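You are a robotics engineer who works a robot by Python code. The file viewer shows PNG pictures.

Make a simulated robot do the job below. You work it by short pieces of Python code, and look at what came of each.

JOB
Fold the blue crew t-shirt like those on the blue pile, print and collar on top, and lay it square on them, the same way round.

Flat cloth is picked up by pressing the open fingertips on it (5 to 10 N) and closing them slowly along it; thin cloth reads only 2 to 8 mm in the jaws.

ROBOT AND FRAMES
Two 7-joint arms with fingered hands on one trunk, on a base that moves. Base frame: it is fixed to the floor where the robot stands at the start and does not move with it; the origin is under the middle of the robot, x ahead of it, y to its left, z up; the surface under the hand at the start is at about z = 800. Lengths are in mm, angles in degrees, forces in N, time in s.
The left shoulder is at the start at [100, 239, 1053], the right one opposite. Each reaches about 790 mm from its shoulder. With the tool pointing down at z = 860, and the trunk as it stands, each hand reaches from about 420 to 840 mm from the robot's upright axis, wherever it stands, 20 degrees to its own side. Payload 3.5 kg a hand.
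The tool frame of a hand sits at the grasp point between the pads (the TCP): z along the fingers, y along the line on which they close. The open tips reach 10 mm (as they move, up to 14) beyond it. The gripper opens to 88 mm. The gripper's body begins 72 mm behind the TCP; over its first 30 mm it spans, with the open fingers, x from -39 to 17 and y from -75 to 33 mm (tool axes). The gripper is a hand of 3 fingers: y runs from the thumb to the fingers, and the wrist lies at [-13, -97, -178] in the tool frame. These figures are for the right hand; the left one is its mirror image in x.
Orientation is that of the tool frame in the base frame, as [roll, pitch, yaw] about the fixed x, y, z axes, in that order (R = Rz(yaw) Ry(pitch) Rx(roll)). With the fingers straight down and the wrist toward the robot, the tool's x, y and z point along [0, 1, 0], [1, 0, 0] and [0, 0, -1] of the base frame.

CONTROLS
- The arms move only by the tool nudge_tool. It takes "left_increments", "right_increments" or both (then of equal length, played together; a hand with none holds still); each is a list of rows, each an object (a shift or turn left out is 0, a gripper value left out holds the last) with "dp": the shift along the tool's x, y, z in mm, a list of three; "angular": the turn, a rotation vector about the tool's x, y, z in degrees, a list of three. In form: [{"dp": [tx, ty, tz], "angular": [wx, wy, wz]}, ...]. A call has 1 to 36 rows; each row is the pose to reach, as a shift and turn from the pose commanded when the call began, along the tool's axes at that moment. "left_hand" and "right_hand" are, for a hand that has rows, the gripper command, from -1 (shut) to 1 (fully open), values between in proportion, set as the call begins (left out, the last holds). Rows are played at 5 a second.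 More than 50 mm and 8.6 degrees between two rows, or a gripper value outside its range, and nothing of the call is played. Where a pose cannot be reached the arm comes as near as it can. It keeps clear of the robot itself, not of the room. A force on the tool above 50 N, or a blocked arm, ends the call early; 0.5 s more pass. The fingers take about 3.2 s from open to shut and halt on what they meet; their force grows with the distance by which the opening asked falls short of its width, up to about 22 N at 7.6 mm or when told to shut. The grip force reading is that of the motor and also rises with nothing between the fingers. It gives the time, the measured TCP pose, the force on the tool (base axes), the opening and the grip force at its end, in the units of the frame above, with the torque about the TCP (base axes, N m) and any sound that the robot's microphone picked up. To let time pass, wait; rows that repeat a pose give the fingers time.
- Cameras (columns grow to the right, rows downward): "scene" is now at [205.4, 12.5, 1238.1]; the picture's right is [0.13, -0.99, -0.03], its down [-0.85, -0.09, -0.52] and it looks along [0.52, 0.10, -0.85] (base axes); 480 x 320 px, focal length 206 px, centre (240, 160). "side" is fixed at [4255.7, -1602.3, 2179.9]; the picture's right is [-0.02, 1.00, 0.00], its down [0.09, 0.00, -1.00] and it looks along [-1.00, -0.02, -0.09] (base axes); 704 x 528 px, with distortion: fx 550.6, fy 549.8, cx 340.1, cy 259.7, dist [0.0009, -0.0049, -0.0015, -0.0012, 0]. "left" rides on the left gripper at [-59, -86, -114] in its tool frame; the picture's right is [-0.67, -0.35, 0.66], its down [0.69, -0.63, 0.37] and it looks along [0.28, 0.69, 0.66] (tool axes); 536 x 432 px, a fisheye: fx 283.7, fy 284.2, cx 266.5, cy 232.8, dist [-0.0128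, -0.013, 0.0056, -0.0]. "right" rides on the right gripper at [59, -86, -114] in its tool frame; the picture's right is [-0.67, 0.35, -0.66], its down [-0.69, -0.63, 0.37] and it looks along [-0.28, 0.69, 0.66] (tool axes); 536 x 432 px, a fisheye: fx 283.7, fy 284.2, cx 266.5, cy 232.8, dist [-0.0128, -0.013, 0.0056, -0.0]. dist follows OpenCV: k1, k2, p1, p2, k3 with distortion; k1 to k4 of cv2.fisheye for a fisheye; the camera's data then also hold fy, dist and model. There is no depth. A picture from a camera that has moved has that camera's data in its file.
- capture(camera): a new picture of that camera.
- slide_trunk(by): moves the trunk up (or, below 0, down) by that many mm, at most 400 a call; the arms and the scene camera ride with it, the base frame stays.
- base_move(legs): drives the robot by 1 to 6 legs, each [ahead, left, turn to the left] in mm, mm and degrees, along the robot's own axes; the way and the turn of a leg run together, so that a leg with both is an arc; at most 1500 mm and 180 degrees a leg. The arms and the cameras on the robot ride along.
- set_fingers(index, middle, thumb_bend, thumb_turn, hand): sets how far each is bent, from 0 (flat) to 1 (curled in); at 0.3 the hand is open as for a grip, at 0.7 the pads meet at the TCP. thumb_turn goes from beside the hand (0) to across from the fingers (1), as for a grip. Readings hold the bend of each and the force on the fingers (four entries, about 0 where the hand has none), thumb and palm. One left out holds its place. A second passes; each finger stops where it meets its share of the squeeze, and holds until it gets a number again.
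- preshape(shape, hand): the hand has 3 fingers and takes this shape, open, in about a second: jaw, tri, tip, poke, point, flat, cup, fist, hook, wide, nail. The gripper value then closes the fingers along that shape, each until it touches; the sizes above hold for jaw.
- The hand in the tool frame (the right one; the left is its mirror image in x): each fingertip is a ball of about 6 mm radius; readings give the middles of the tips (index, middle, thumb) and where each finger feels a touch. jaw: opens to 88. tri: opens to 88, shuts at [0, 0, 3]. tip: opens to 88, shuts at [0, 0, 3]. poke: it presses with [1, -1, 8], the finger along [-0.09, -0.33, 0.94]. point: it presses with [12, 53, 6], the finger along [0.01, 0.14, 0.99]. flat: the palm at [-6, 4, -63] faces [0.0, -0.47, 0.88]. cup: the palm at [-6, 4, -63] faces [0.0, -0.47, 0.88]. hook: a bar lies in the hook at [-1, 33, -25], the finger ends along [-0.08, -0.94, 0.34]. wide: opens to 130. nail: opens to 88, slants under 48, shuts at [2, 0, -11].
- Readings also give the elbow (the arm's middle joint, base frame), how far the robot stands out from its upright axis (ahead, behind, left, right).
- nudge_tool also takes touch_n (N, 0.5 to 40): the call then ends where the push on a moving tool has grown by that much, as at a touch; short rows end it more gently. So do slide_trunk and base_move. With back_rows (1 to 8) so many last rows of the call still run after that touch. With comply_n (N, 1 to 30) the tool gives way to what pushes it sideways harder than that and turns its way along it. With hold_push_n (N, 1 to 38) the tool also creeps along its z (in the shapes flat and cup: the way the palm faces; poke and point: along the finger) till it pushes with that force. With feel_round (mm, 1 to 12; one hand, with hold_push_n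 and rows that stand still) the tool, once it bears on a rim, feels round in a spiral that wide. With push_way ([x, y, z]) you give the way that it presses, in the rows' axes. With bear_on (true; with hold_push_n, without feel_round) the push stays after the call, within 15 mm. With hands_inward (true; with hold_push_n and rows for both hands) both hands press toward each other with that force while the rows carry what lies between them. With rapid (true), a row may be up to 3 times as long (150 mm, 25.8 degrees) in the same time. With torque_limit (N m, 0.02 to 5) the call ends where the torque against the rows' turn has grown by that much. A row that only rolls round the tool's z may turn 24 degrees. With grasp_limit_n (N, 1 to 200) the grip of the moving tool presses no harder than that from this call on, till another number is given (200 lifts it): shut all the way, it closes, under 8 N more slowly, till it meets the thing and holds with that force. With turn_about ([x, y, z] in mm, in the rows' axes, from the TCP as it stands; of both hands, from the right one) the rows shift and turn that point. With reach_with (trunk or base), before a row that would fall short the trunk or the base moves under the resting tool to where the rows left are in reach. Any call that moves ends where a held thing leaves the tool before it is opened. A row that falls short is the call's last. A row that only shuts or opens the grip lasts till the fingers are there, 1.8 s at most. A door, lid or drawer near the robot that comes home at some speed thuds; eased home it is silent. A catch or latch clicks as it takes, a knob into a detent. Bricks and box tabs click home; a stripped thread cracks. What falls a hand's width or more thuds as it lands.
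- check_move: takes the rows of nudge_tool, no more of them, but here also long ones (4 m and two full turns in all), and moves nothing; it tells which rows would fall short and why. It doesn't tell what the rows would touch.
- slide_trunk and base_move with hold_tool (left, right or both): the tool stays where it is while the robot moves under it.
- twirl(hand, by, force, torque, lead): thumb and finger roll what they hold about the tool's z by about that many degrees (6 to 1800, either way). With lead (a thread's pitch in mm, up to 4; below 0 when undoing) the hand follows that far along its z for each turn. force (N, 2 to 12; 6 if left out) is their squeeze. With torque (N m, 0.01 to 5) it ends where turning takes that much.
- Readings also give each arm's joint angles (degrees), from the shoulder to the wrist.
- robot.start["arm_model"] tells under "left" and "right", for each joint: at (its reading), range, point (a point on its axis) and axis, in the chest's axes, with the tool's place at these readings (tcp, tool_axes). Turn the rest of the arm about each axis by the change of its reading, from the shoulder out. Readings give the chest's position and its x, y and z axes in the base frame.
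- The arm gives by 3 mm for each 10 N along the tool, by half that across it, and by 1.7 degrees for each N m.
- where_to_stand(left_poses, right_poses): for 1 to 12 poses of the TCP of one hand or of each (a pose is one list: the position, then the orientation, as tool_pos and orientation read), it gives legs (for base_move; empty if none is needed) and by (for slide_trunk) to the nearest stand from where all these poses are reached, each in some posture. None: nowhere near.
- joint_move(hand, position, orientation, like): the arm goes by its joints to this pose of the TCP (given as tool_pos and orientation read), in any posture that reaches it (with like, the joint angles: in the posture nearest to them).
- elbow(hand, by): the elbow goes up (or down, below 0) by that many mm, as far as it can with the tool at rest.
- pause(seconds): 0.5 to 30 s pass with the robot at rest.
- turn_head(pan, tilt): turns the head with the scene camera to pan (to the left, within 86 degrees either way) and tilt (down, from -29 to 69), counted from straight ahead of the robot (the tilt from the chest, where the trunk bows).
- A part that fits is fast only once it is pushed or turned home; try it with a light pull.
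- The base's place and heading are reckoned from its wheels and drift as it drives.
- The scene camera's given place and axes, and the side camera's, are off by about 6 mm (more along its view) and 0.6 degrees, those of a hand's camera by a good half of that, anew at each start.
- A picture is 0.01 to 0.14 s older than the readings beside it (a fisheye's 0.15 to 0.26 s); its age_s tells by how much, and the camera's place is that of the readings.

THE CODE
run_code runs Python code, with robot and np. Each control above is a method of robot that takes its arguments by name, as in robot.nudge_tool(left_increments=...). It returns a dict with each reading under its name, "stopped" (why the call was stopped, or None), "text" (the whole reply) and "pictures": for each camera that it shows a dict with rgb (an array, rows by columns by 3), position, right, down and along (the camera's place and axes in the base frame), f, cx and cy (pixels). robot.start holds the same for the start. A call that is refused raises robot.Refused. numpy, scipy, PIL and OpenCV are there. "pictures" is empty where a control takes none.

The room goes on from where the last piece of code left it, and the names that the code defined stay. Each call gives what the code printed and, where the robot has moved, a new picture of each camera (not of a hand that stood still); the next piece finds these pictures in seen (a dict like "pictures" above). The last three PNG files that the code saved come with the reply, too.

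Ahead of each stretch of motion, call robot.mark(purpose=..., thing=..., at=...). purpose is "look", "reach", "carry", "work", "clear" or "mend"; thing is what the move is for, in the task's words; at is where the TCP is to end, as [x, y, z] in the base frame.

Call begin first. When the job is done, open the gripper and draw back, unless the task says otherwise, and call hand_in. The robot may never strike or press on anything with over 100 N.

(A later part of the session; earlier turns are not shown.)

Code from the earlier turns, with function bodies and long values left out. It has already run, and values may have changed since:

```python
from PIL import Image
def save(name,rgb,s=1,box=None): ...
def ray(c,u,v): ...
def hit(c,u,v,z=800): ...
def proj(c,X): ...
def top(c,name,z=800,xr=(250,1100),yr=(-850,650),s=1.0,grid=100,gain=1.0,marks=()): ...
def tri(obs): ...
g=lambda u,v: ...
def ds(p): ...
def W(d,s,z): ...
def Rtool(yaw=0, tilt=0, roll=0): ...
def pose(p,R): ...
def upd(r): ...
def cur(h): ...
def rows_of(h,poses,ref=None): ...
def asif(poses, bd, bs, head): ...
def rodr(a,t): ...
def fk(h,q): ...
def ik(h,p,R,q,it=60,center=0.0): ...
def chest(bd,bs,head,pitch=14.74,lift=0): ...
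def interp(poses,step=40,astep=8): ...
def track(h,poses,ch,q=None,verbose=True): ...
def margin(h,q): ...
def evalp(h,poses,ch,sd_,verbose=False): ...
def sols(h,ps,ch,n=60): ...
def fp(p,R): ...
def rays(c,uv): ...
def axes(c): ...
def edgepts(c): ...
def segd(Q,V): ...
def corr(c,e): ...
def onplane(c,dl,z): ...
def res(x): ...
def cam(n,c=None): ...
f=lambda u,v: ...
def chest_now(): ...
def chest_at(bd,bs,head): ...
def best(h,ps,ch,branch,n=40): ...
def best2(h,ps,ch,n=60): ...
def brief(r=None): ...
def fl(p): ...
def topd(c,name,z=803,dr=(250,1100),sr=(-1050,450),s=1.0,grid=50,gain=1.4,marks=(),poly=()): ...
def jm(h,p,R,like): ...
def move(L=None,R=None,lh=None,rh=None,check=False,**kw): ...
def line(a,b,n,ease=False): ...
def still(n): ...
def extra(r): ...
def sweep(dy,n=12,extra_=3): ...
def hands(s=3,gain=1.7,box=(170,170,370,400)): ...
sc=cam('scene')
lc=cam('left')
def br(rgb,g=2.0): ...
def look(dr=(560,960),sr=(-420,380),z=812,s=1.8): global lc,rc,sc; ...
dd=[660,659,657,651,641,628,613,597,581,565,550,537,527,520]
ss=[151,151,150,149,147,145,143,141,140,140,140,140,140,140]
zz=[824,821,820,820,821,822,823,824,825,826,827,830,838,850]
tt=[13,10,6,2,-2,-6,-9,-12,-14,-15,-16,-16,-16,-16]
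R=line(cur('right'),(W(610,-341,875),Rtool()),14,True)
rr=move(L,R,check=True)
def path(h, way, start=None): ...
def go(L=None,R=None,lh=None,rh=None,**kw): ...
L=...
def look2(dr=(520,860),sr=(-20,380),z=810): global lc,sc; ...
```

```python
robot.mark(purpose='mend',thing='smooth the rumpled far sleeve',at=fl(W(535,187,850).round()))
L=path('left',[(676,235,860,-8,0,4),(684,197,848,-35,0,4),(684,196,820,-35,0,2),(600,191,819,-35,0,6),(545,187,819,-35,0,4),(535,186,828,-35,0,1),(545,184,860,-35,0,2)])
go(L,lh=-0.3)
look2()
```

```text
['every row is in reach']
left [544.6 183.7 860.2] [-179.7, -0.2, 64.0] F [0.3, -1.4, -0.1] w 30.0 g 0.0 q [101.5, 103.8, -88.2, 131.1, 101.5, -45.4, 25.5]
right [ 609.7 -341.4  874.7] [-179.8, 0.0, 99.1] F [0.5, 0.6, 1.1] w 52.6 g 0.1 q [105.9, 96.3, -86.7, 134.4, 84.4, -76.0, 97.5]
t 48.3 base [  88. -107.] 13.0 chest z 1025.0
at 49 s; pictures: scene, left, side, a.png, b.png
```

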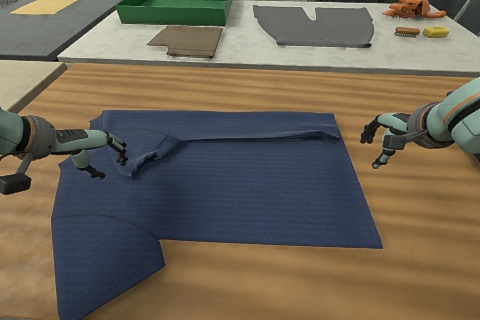

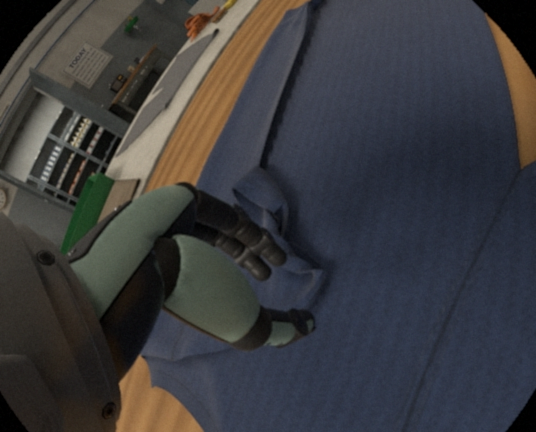

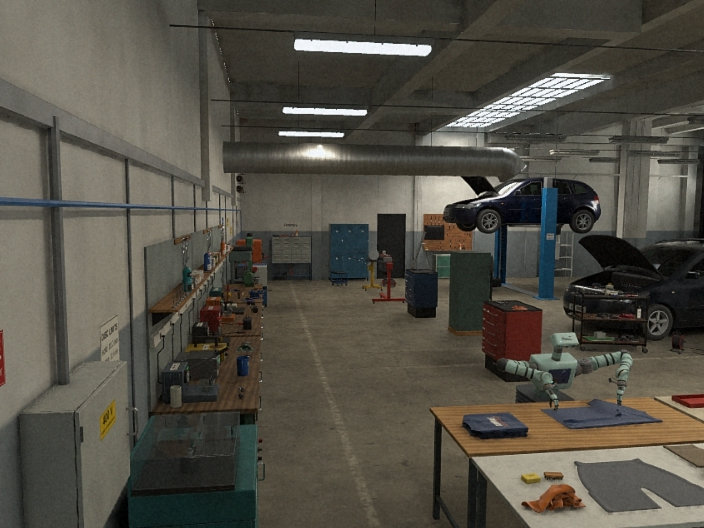

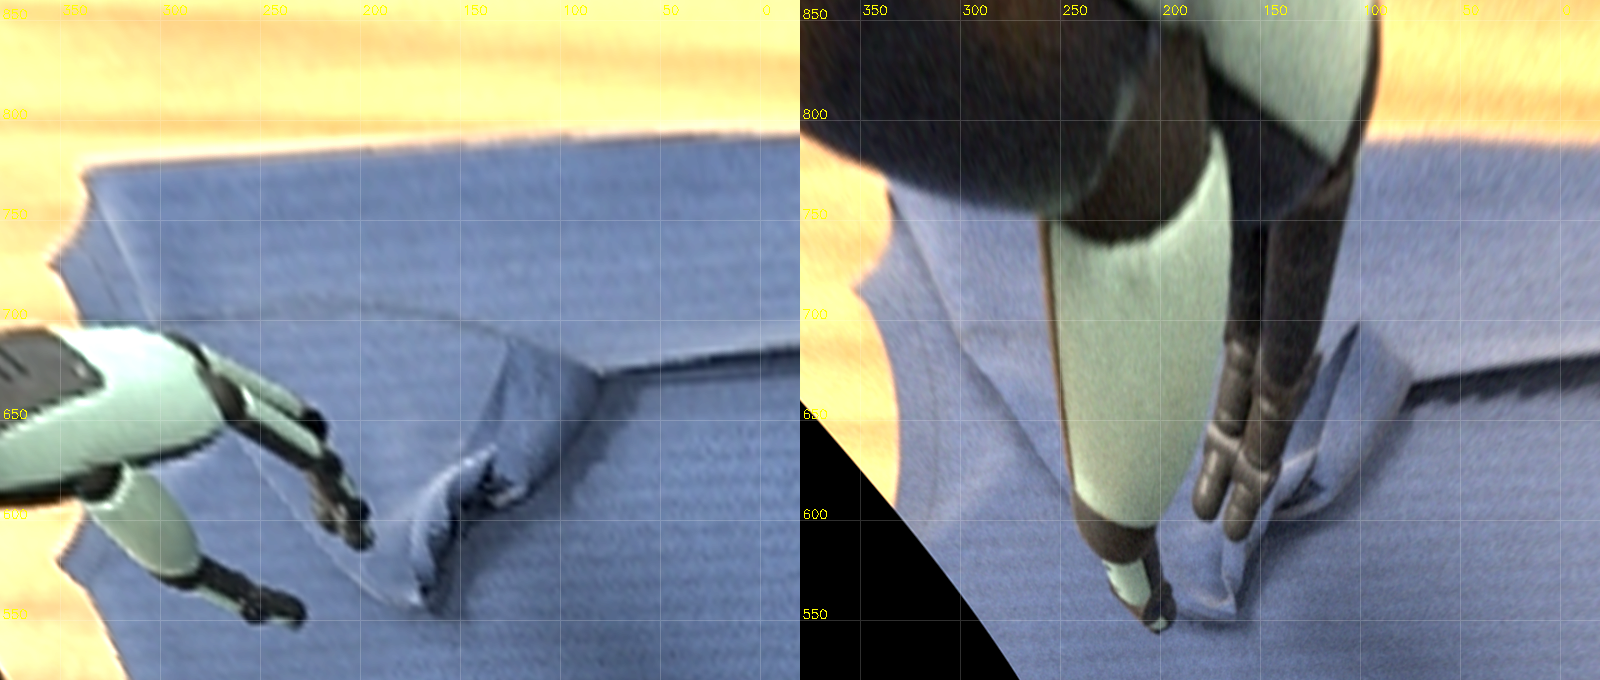

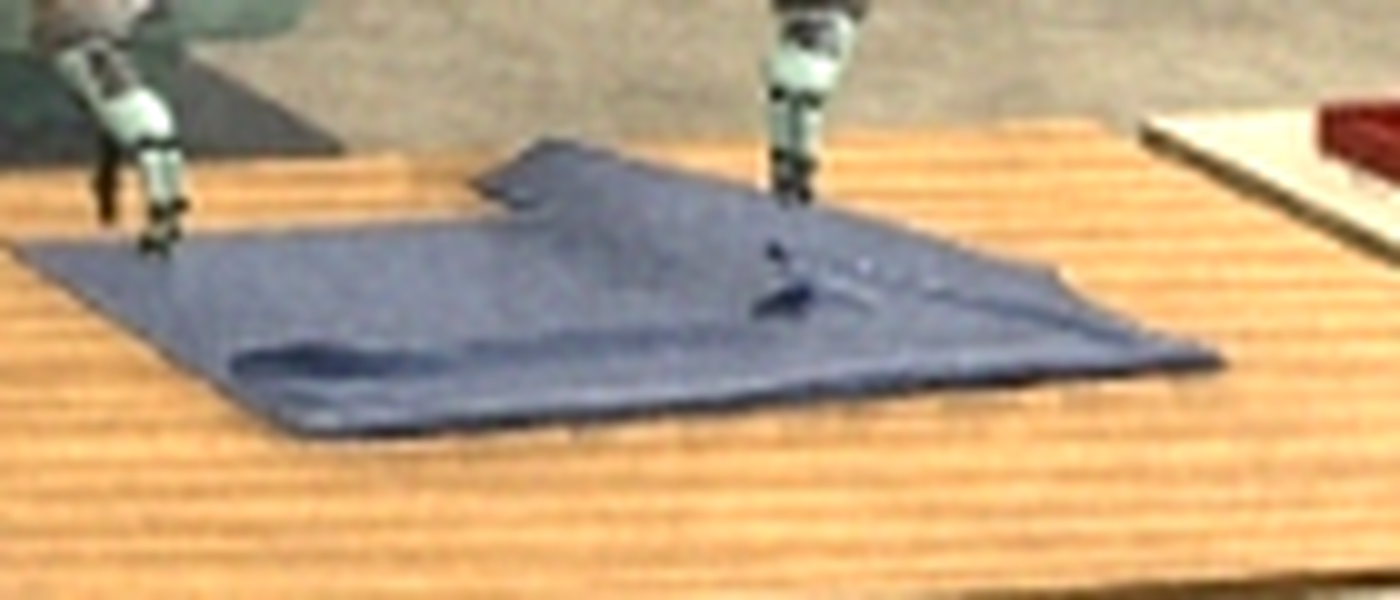

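```python
robot.mark(purpose='mend',thing='smooth the rumpled far sleeve',at=fl(W(585,45,855).round()))
L=path('left',[(640,172,862,-35,0,3),(666,167,848,-35,0,2),(666,166,820,-35,0,2),(630,112,819,-35,0,5),(593,57,819,-35,0,5),(586,47,828,-35,0,1),(580,55,865,-30,0,2)])
go(L,lh=0.1)
look2()
```

```text
['every row is in reach']
left [580.7  54.9 865.5] [179.9, 0.1, 69.1] F [-1.1, -1.6, -0.6] w 47.6 g 0.2 q [110.0, 77.8, -89.3, 129.3, 83.6, -57.9, 69.1]
right [ 609.6 -341.8  874.7] [-179.8, 0.0, 99.1] F [0.4, 0.4, 1.3] w 52.6 g 0.2 q [105.6, 96.1, -86.9, 134.3, 84.0, -75.7, 97.6]
t 52.9 base [  88. -107.] 13.0 chest z 1026.8
at 53 s; pictures: scene, left, side, a.png, b.png
```

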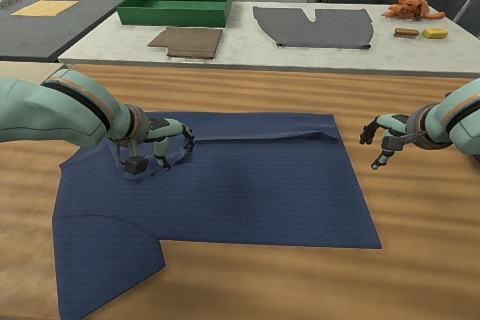

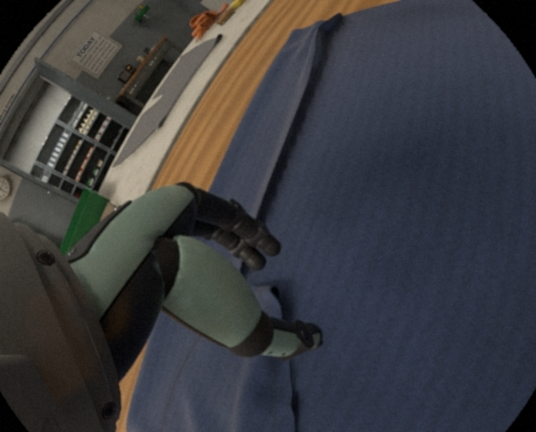

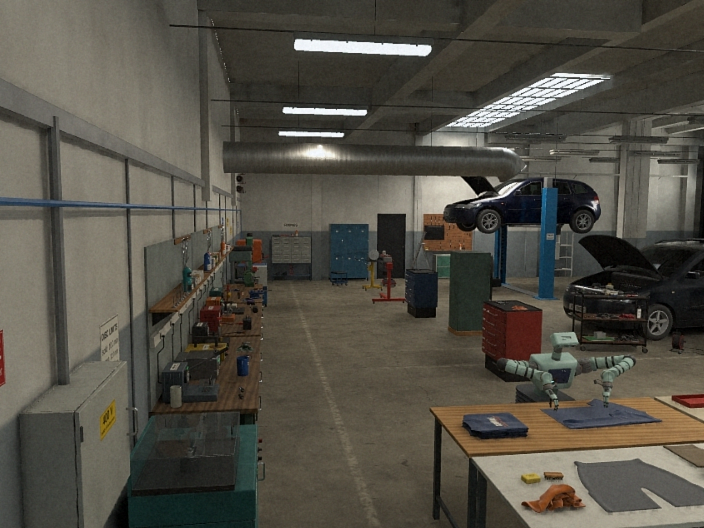

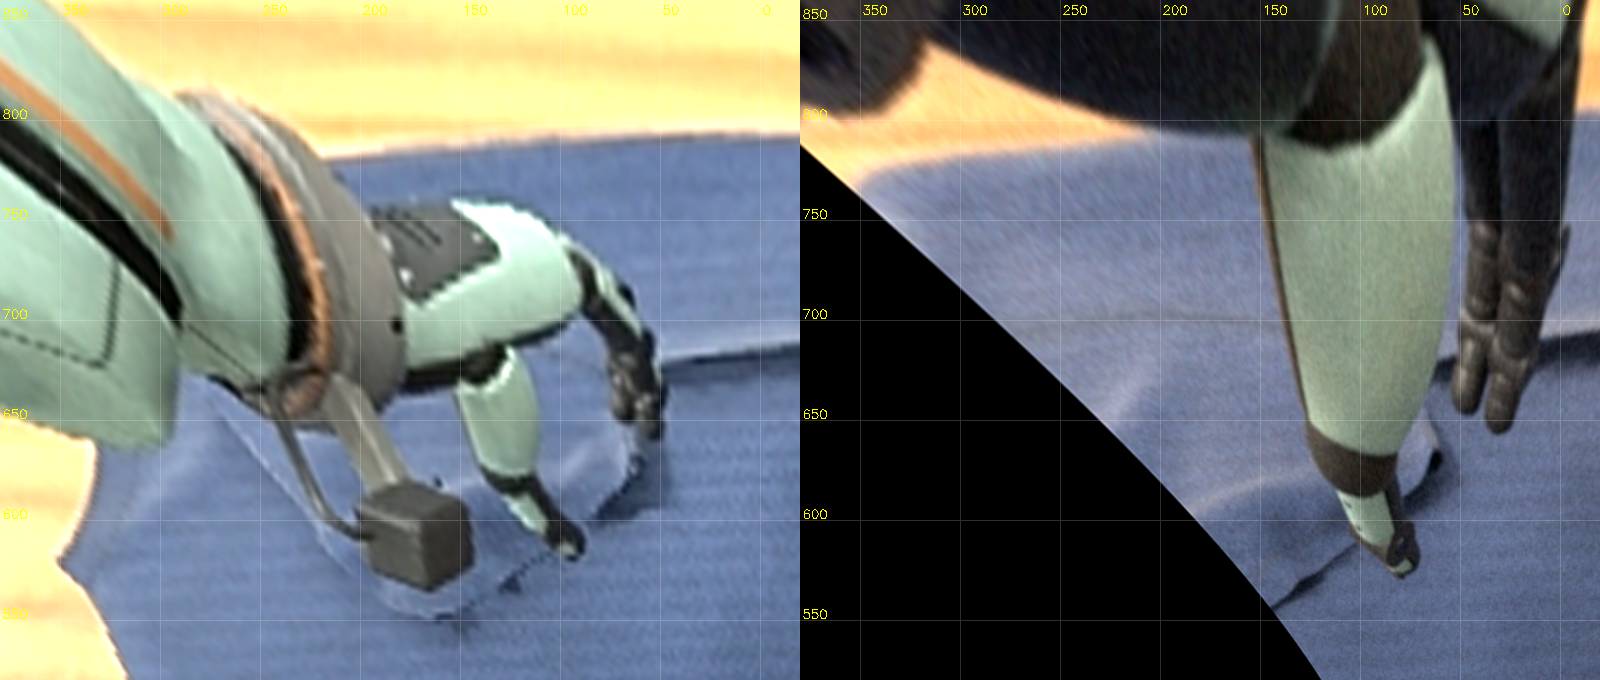

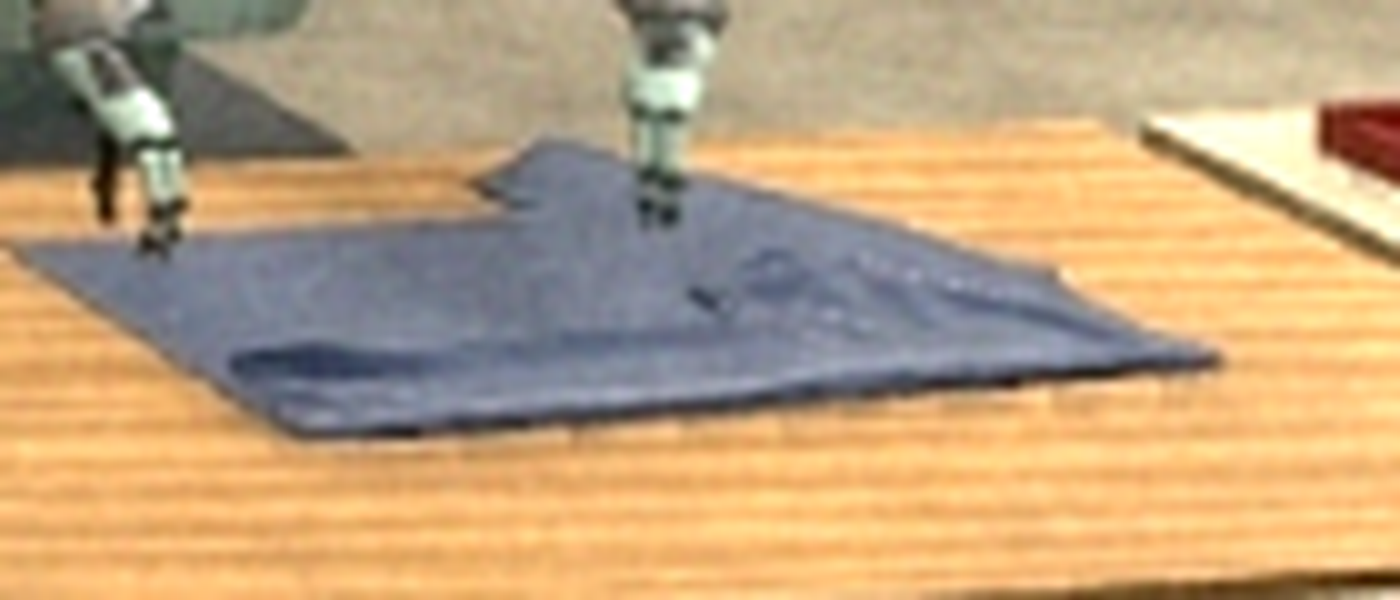

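```python
rc=cam('right')
topd(sc,'a.png',dr=(250,880),sr=(-420,420),s=1.7,gain=1.7,z=804)
topd(rc,'b.png',dr=(480,880),sr=(-420,100),s=2.2,gain=2.0,z=808)
for stand in [(-70,-100,13),(-100,-100,13),(-70,-130,20),(-120,-90,13)]:
    ch=chest_at(*stand)
    print(stand,'L',best(('left'),(W(335,185,811),Rtool()),ch,1),best(('left'),(W(520,190,1020),Rtool()),ch,1),'R',best('right',(W(475,-320,811),Rtool()),ch,1))
```

```text
(-70, -100, 13) L None (44, [108, 79, -65, 100, 110, -92, 71], [207, 375, 1119]) R (18, [50, 70, -29, 126, 77, -101, 94], [229, -573, 939])
(-100, -100, 13) L (3, [38, 82, -23, 141, 76, -90, 91], [74, 433, 976]) (53, [99, 71, -50, 91, 106, -101, 70], [210, 358, 1084]) R (23, [124, 80, -122, 121, 67, -56, 105], [237, -532, 1140])
(-70, -130, 20) L (3, [126, 91, -126, 141, 56, -56, 101], [88, 393, 1137]) (53, [110, 70, -65, 91, 109, -90, 64], [189, 348, 1115]) R (11, [131, 89, -132, 133, 62, -63, 117], [279, -552, 1146])
(-120, -90, 13) L (6, [134, 86, -135, 138, 55, -56, 111], [114, 396, 1155]) (56, [112, 71, -70, 87, 108, -89, 65], [191, 355, 1124]) R (28, [115, 81, -112, 116, 70, -57, 97], [216, -532, 1118])
at 53 s; pictures: a.png, b.png
```

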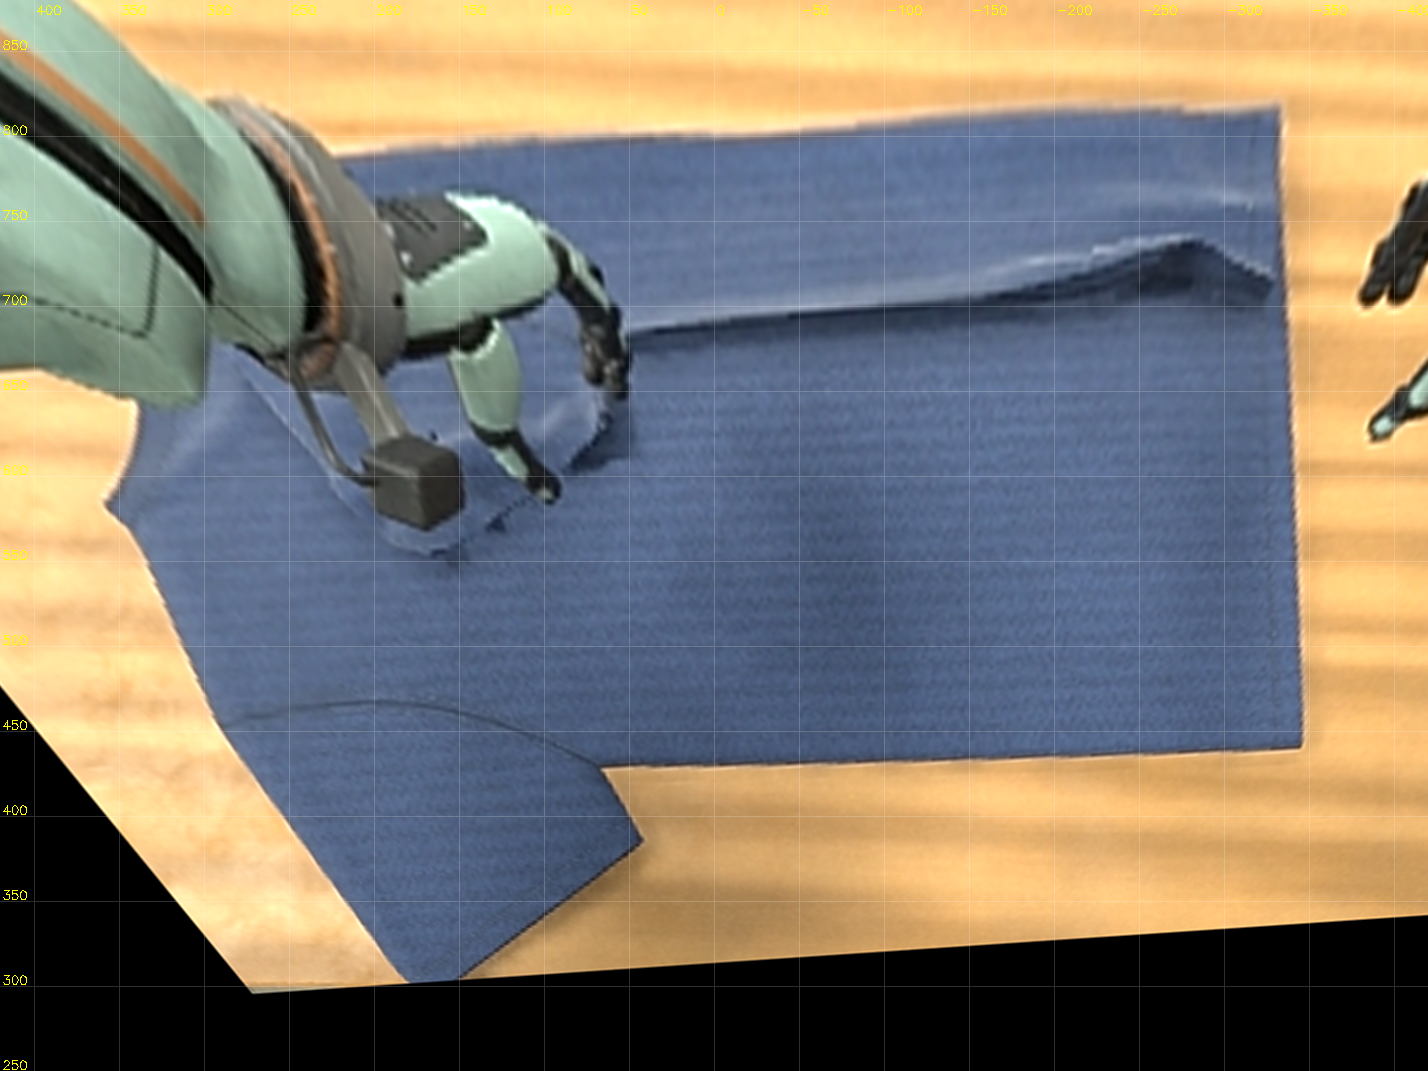

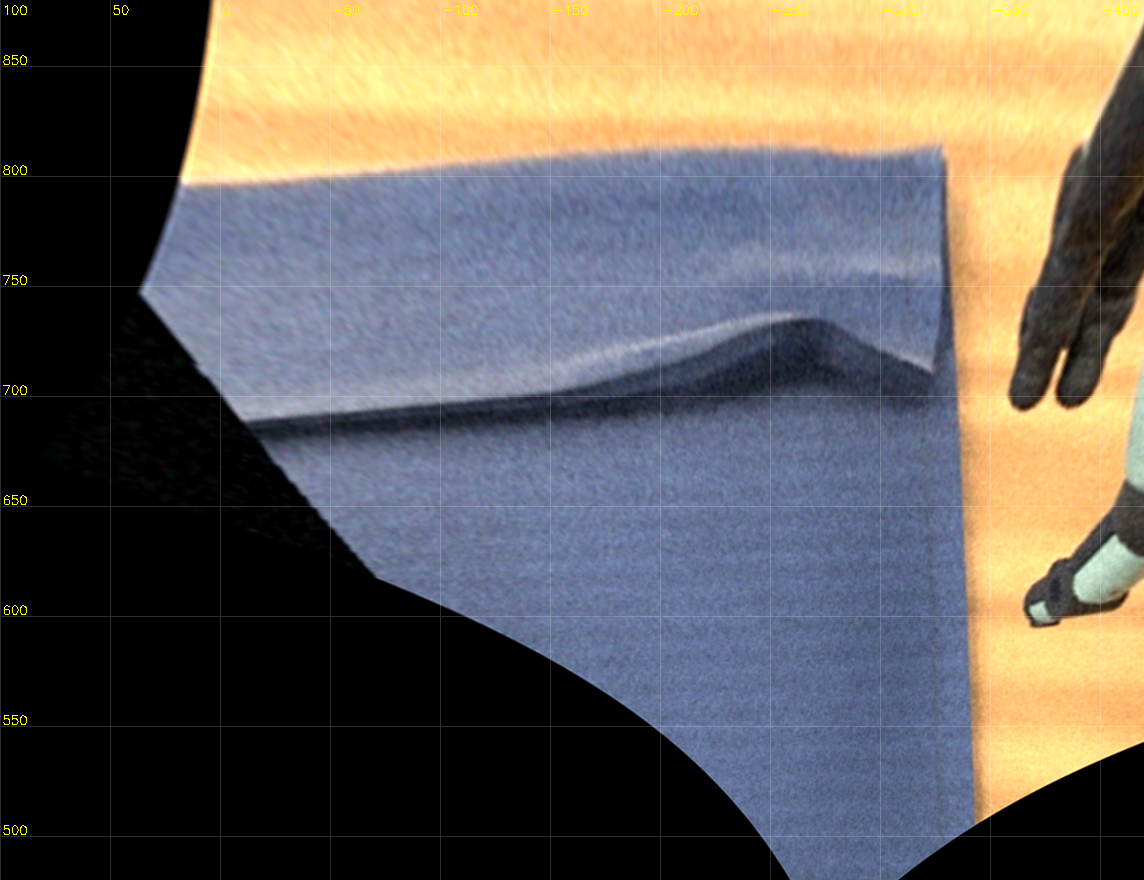

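```python
robot.mark(purpose='mend',thing='smooth the curled edge of the far flap',at=fl(W(640,-275,850).round()))
R=path('right',[(725,-280,862,0,-12,4),(750,-268,845,0,-15,1),(750,-266,827,0,-15,2),(650,-266,826,0,-15,7),(635,-275,845,0,-10,2),(640,-300,875,0,0,2)])
L=line(cur('left'),(W(565,160,885),Rtool(10,0)),len(R),True)
go(L,R,lh=0.0,rh=0.0)
robot.mark(purpose='reach',thing='near sleeve and near hem corner of the blue t-shirt',at=fl(W(335,175,811).round()))
r=upd(robot.base_move(legs=[[-220,15,0]]));brief(r)
sc=cam('scene');lc=cam('left');rc=cam('right')
topd(sc,'a.png',dr=(230,880),sr=(-420,420),s=1.7,gain=1.7,z=804)
Image.fromarray(np.hstack([topd(lc,None,dr=(250,520),sr=(0,330),s=2.2,gain=1.7,z=804),topd(rc,None,dr=(380,650),sr=(-420,-120),s=2.2,gain=1.7,z=804)])).save('b.png')
```

```text
['every row is in reach']
left [565.1 160.2 884.6] [180.0, 0.2, 109.3] F [0.5, -1.5, -0.7] w 43.7 g 0.0 q [115.6, 90.4, -93.6, 136.9, 86.6, -82.1, 109.5]
right [ 639.5 -299.7  875.3] [179.7, 0.0, 99.2] F [0.4, 0.0, 0.3] w 43.7 g 0.0 q [108.4, 85.4, -87.8, 128.0, 84.6, -79.4, 102.8]
t 57.0 base [  88. -107.] 13.0 chest z 1026.1
left [346.2 160.3 885.7] [179.9, 0.2, 109.4] F [-0.5, -1.1, -0.8] w 43.7 g 0.2 q [115.7, 90.5, -93.6, 137.0, 86.6, -82.2, 109.6]
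right [ 422.  -299.4  876.5] [179.7, 0.0, 99.3] F [0.7, -0.1, -0.1] w 43.7 g 0.1 q [108.5, 85.3, -87.8, 128.0, 84.8, -79.5, 102.7]
t 59.0 base [-127. -109.] 13.5 chest z 1026.3
at 59 s; pictures: scene, right, left, side, a.png, b.png
```

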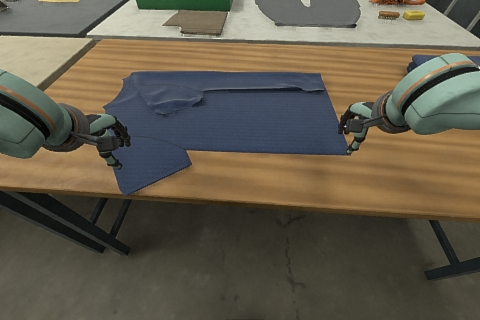

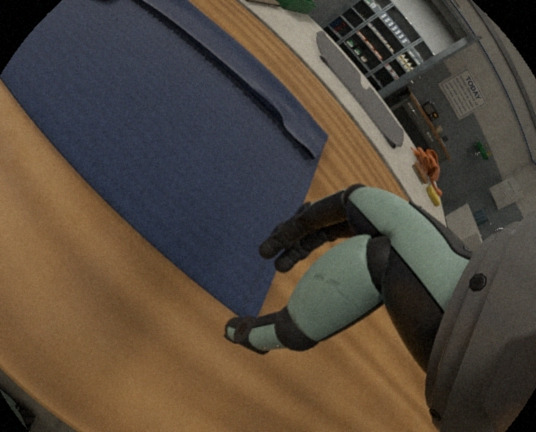

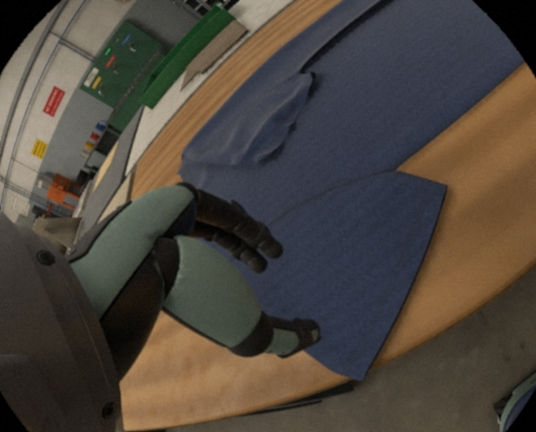

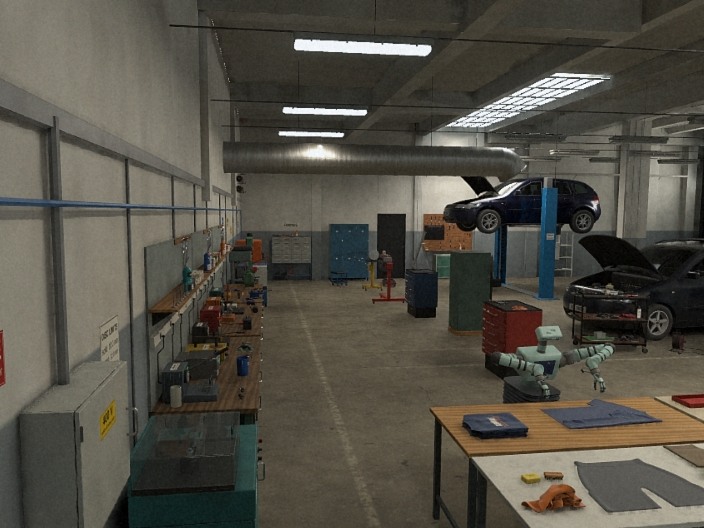

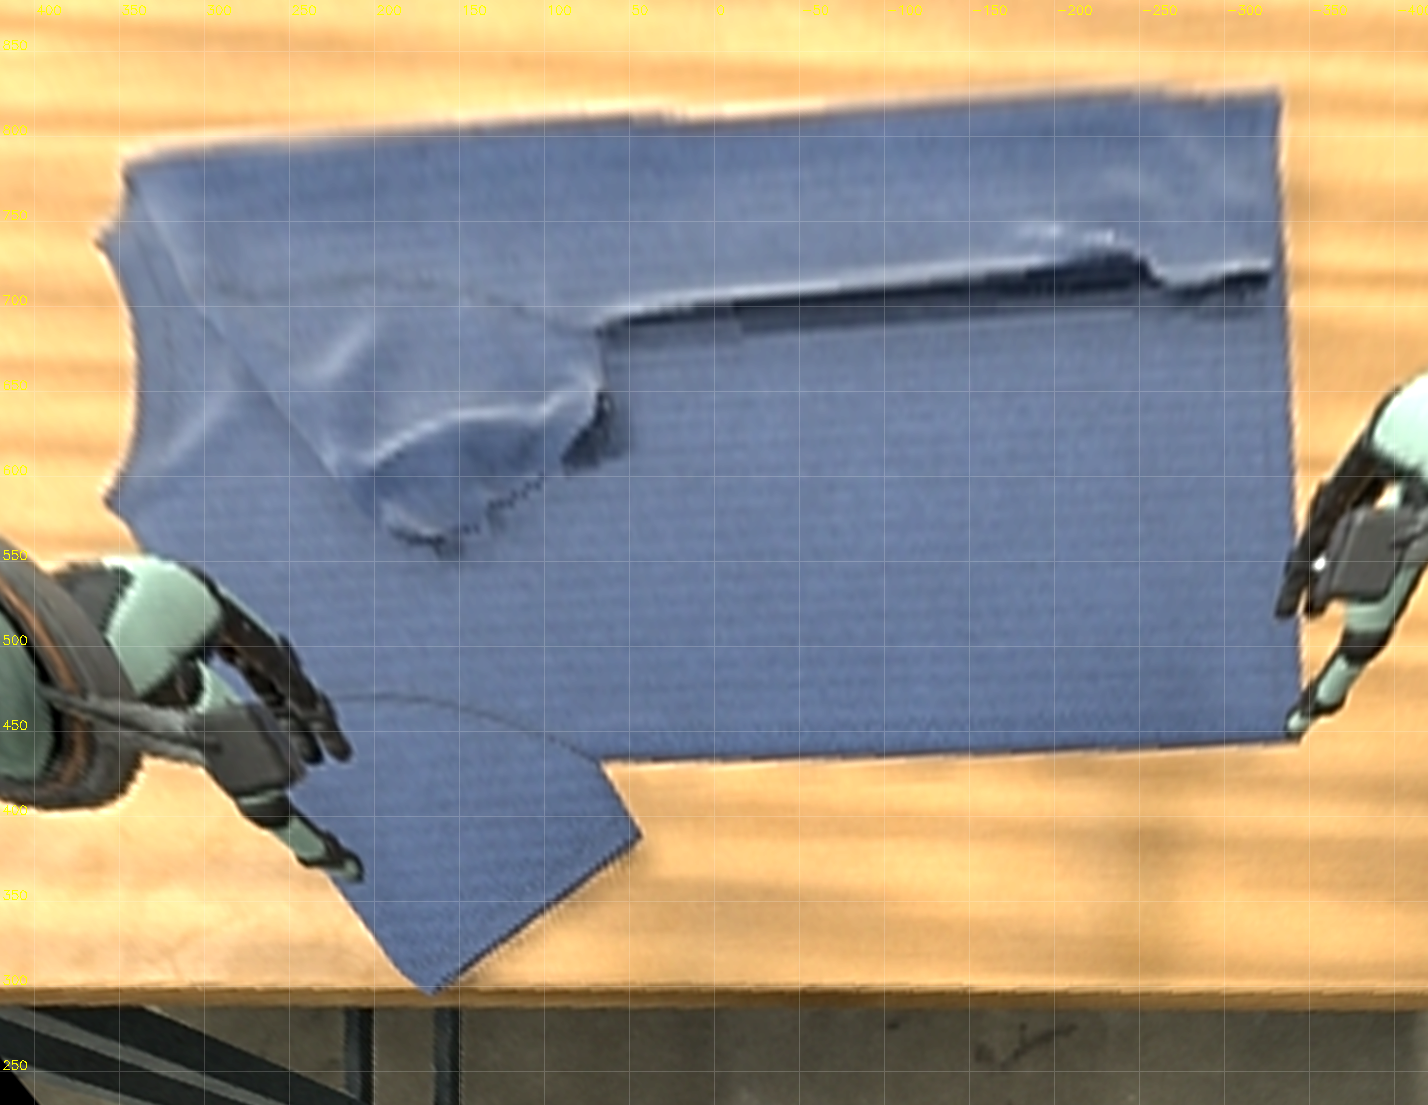

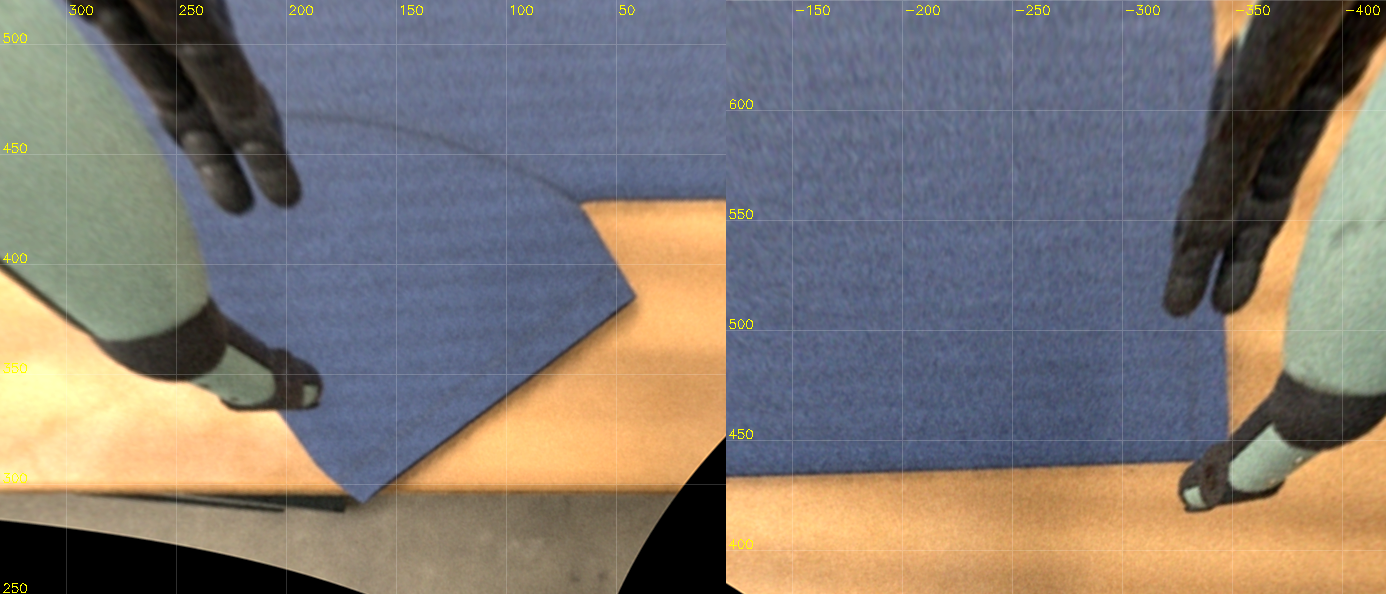

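```python
L=line(cur('left'),(W(336,176,820),Rtool(20,0)),5,True)
R=path('right',[(462,-318,856,1,0,2),(479,-326,820,2,0,3)])
if go(L,R):
    r=upd(robot.nudge_tool(left_increments=still(6),right_increments=still(6),hold_push_n=7));brief(r)
hands(box=(190,180,420,410))
```

```text
['every row is in reach']
left [337.3 176.5 819.1] [-179.8, -0.3, 119.2] F [2.5, -1.3, 0.0] w 43.7 g 0.0 q [106.8, 86.9, -97.9, 138.6, 75.1, -86.7, 127.4]
right [ 481.  -326.3  818.5] [-179.8, 0.0, 101.3] F [-0.2, -0.6, 1.7] w 43.7 g 0.0 q [98.8, 81.3, -88.1, 113.8, 75.9, -65.7, 89.4]
t 60.4 base [-127. -109.] 13.5 chest z 1026.0
left [337.  175.8 811.6] [-180.0, -0.2, 119.1] F [-0.2, -1.5, 5.5] w 43.7 g 0.0 q [105.3, 86.0, -98.2, 138.1, 73.1, -86.4, 128.3]
right [ 480.5 -325.8  811.6] [179.8, 0.0, 101.3] F [1.8, -0.1, 5.9] w 43.7 g 0.1 q [97.7, 80.7, -88.2, 113.7, 73.9, -65.0, 90.3]
t 61.8 base [-127. -109.] 13.5 chest z 1026.5
at 62 s; pictures: scene, right, left, side, h.png
```

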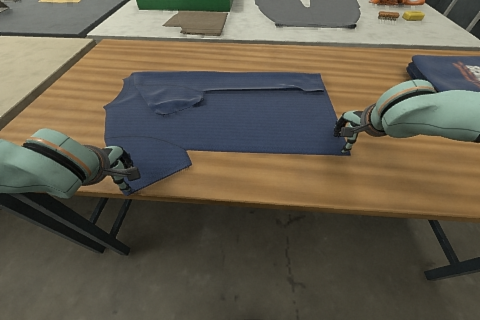

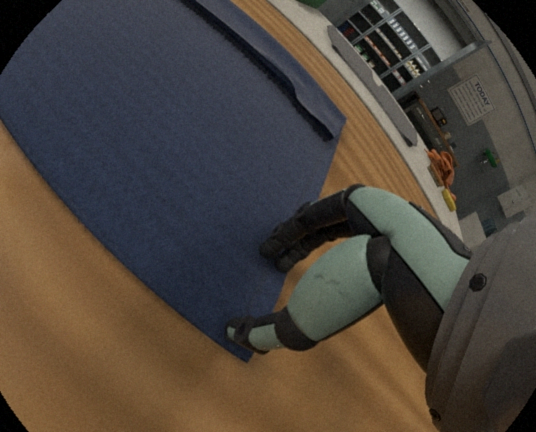

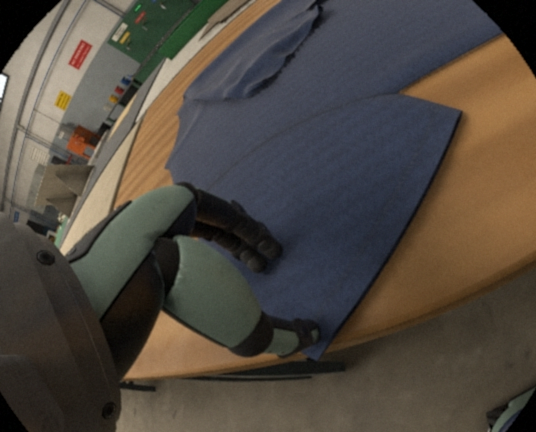

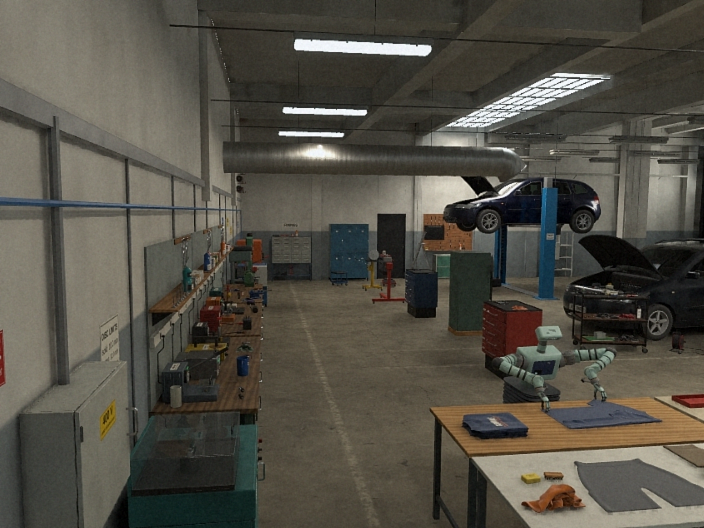

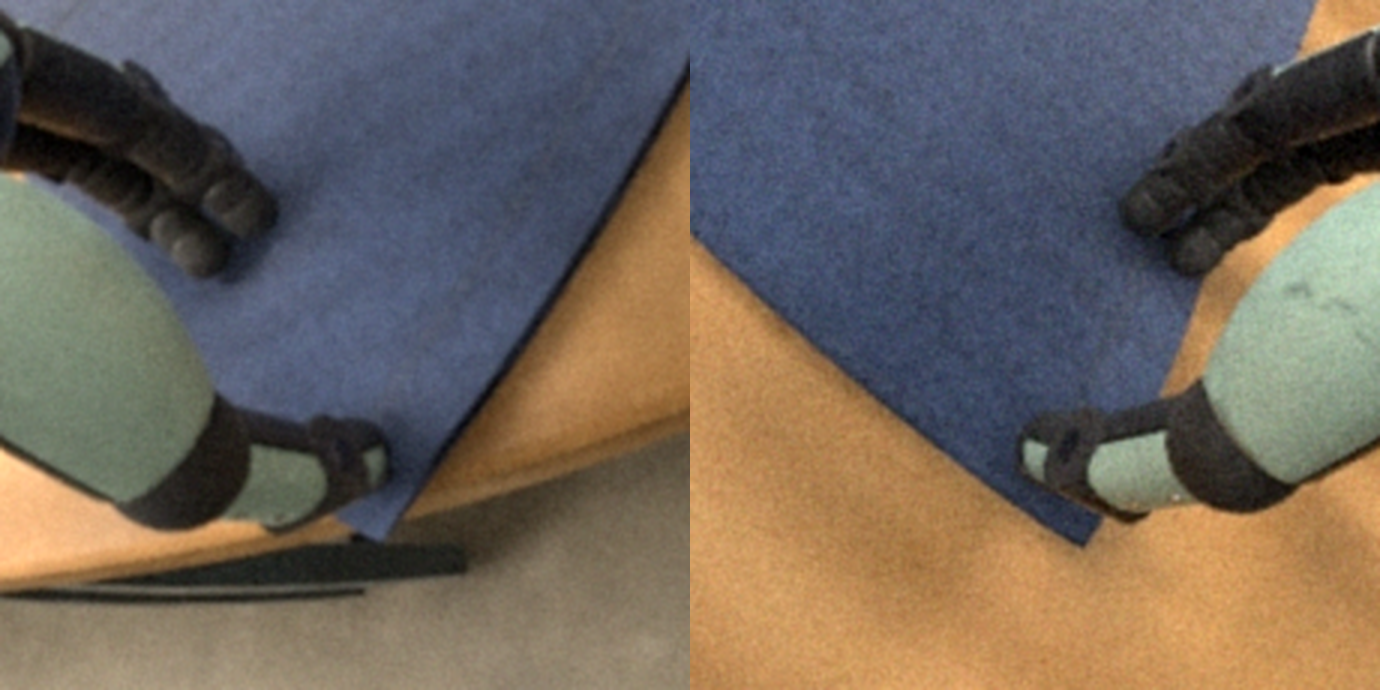

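```python
r=upd(robot.nudge_tool(left_increments=sweep(24,8,4),right_increments=sweep(24,8,4),left_hand=-1,right_hand=-1,hold_push_n=7));brief(r);extra(r)
hands(box=(190,180,420,410))
```

```text
left [359.4 183.6 812. ] [-179.9, -0.2, 119.1] F [-1.1, -1.5, 8.6] w 0.0 g 22.2 q [104.9, 85.2, -97.3, 133.0, 73.6, -83.0, 123.2]
right [ 503.4 -324.8  811.8] [-179.9, -0.1, 101.4] F [-1.1, 0.9, 5.7] w 0.0 g 22.0 q [97.8, 77.7, -87.6, 107.5, 76.2, -63.7, 85.8]
t 64.8 base [-127. -109.] 13.5 chest z 1026.2
left_mean force: [-0.25, -1.28, 7.73]
left_finger forces: [0.1, 0.0, 0.1, 0.1, 0.0, 0.0]
left_fingertips: [[-5.4, 2.6, 2.7], [9.0, 1.5, 3.0], [0.6, -12.2, 3.4]]
right_mean force: [0.0, 0.2, 6.75]
right_finger forces: [0.1, 0.0, 0.0, 0.2, 0.0, 0.0]
right_fingertips: [[6.5, 2.0, 2.8], [-10.4, 2.1, 2.7], [1.1, -10.9, 3.4]]
left joints allow a turn about the tool's z of: [50.0, -40.0]
right joints allow a turn about the tool's z of: [100.0, -140.0]
at 65 s; pictures: scene, right, left, side, h.png
```

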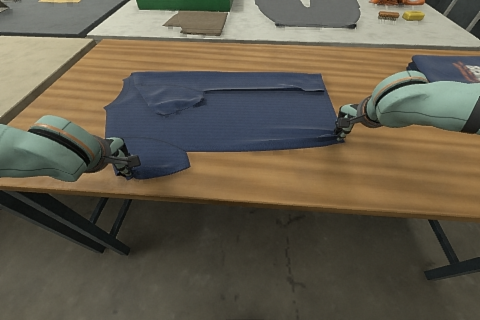

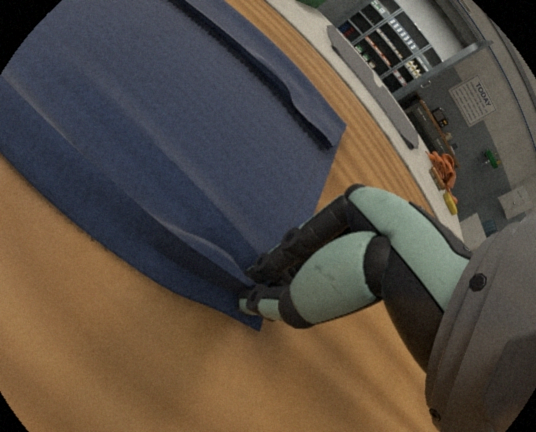

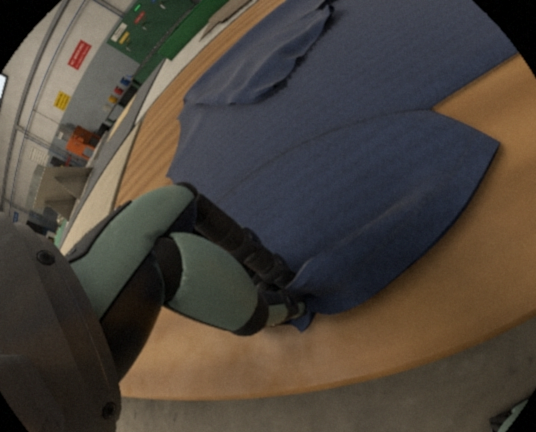

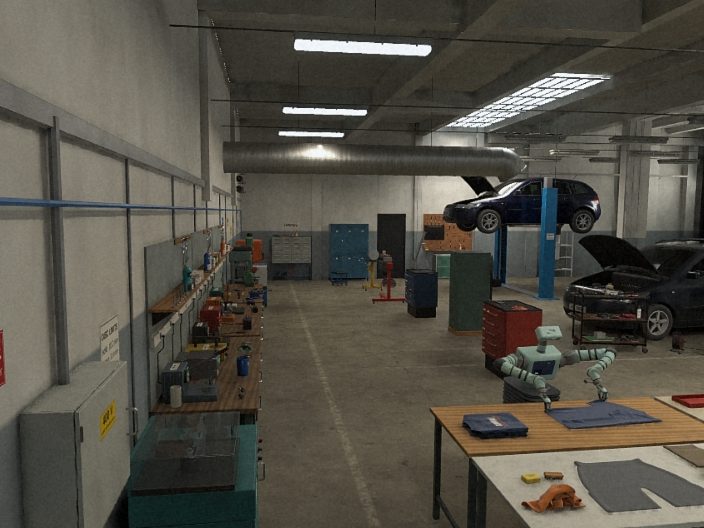

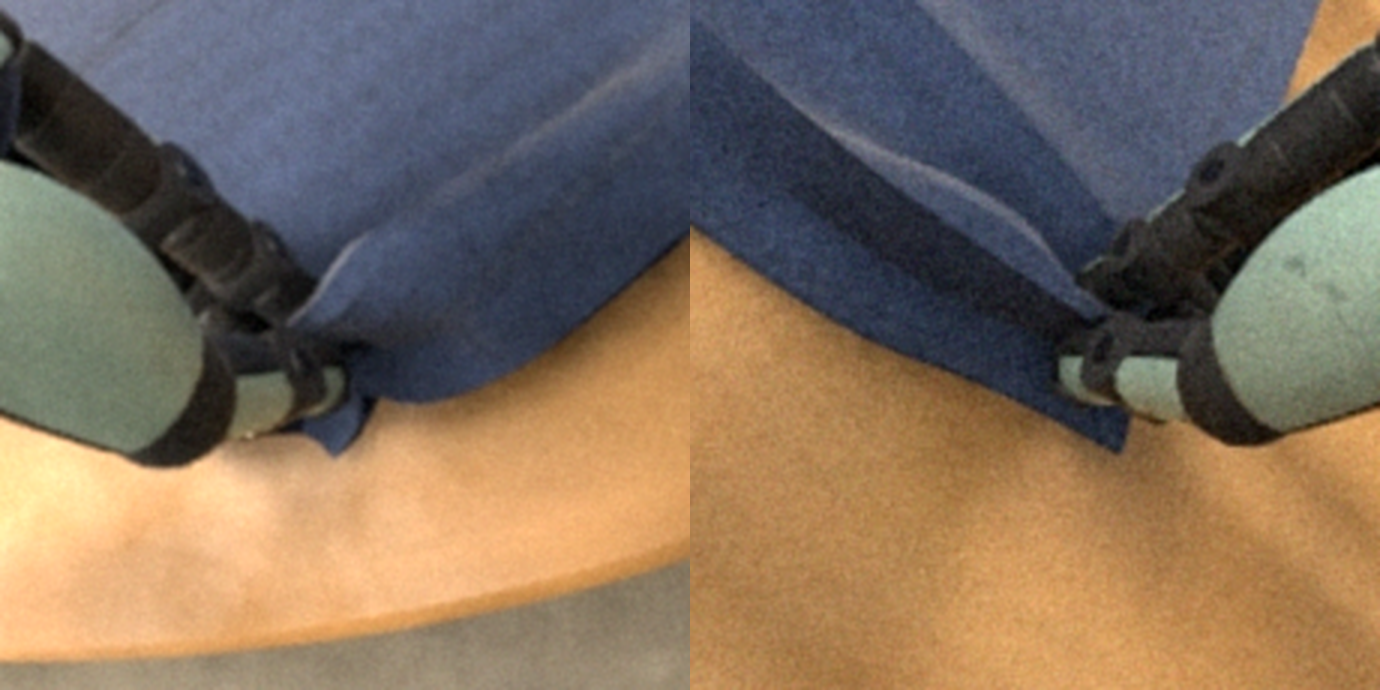

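```python
robot.mark(purpose='work',thing='fold the near side of the blue t-shirt in',at=fl(W(708,199,828).round()))
pl=ds(cur('left')[0]);pr=ds(cur('right')[0])
n=11;L=[];R=[]
for k in range(1,n+1):
    t=(k/n)**1.2;a=np.pi/2*t
    u=1-(np.cos(a)*0.85+0.15*(1-t))
    L.append((W(pl[0]+(534-pl[0])*u,pl[1]+8*u,812+168*np.sin(a)),Rtool(20-17*t,0)))
    R.append((W(pr[0]+(550-pr[0])*u,pr[1]+2*u,812+52*np.sin(a)),Rtool(2,0)))
go(L,R)
look(dr=(380,860),sr=(-400,400),z=808)
```

```text
['every row is in reach']
left [534.6 192.4 977.2] [180.0, 0.3, 101.9] F [-0.7, -0.9, -1.2] w 0.0 g 22.0 q [116.2, 71.6, -84.0, 84.6, 105.5, -76.1, 63.0]
right [ 551.1 -323.4  861.5] [-179.8, -0.1, 100.9] F [0.9, -0.5, -0.1] w 0.0 g 21.7 q [102.9, 74.0, -84.7, 95.9, 87.5, -67.1, 75.7]
t 67.7 base [-127. -109.] 13.5 chest z 1025.8
at 69 s; pictures: scene, right, left, side, a.png, b.png, c.png
```

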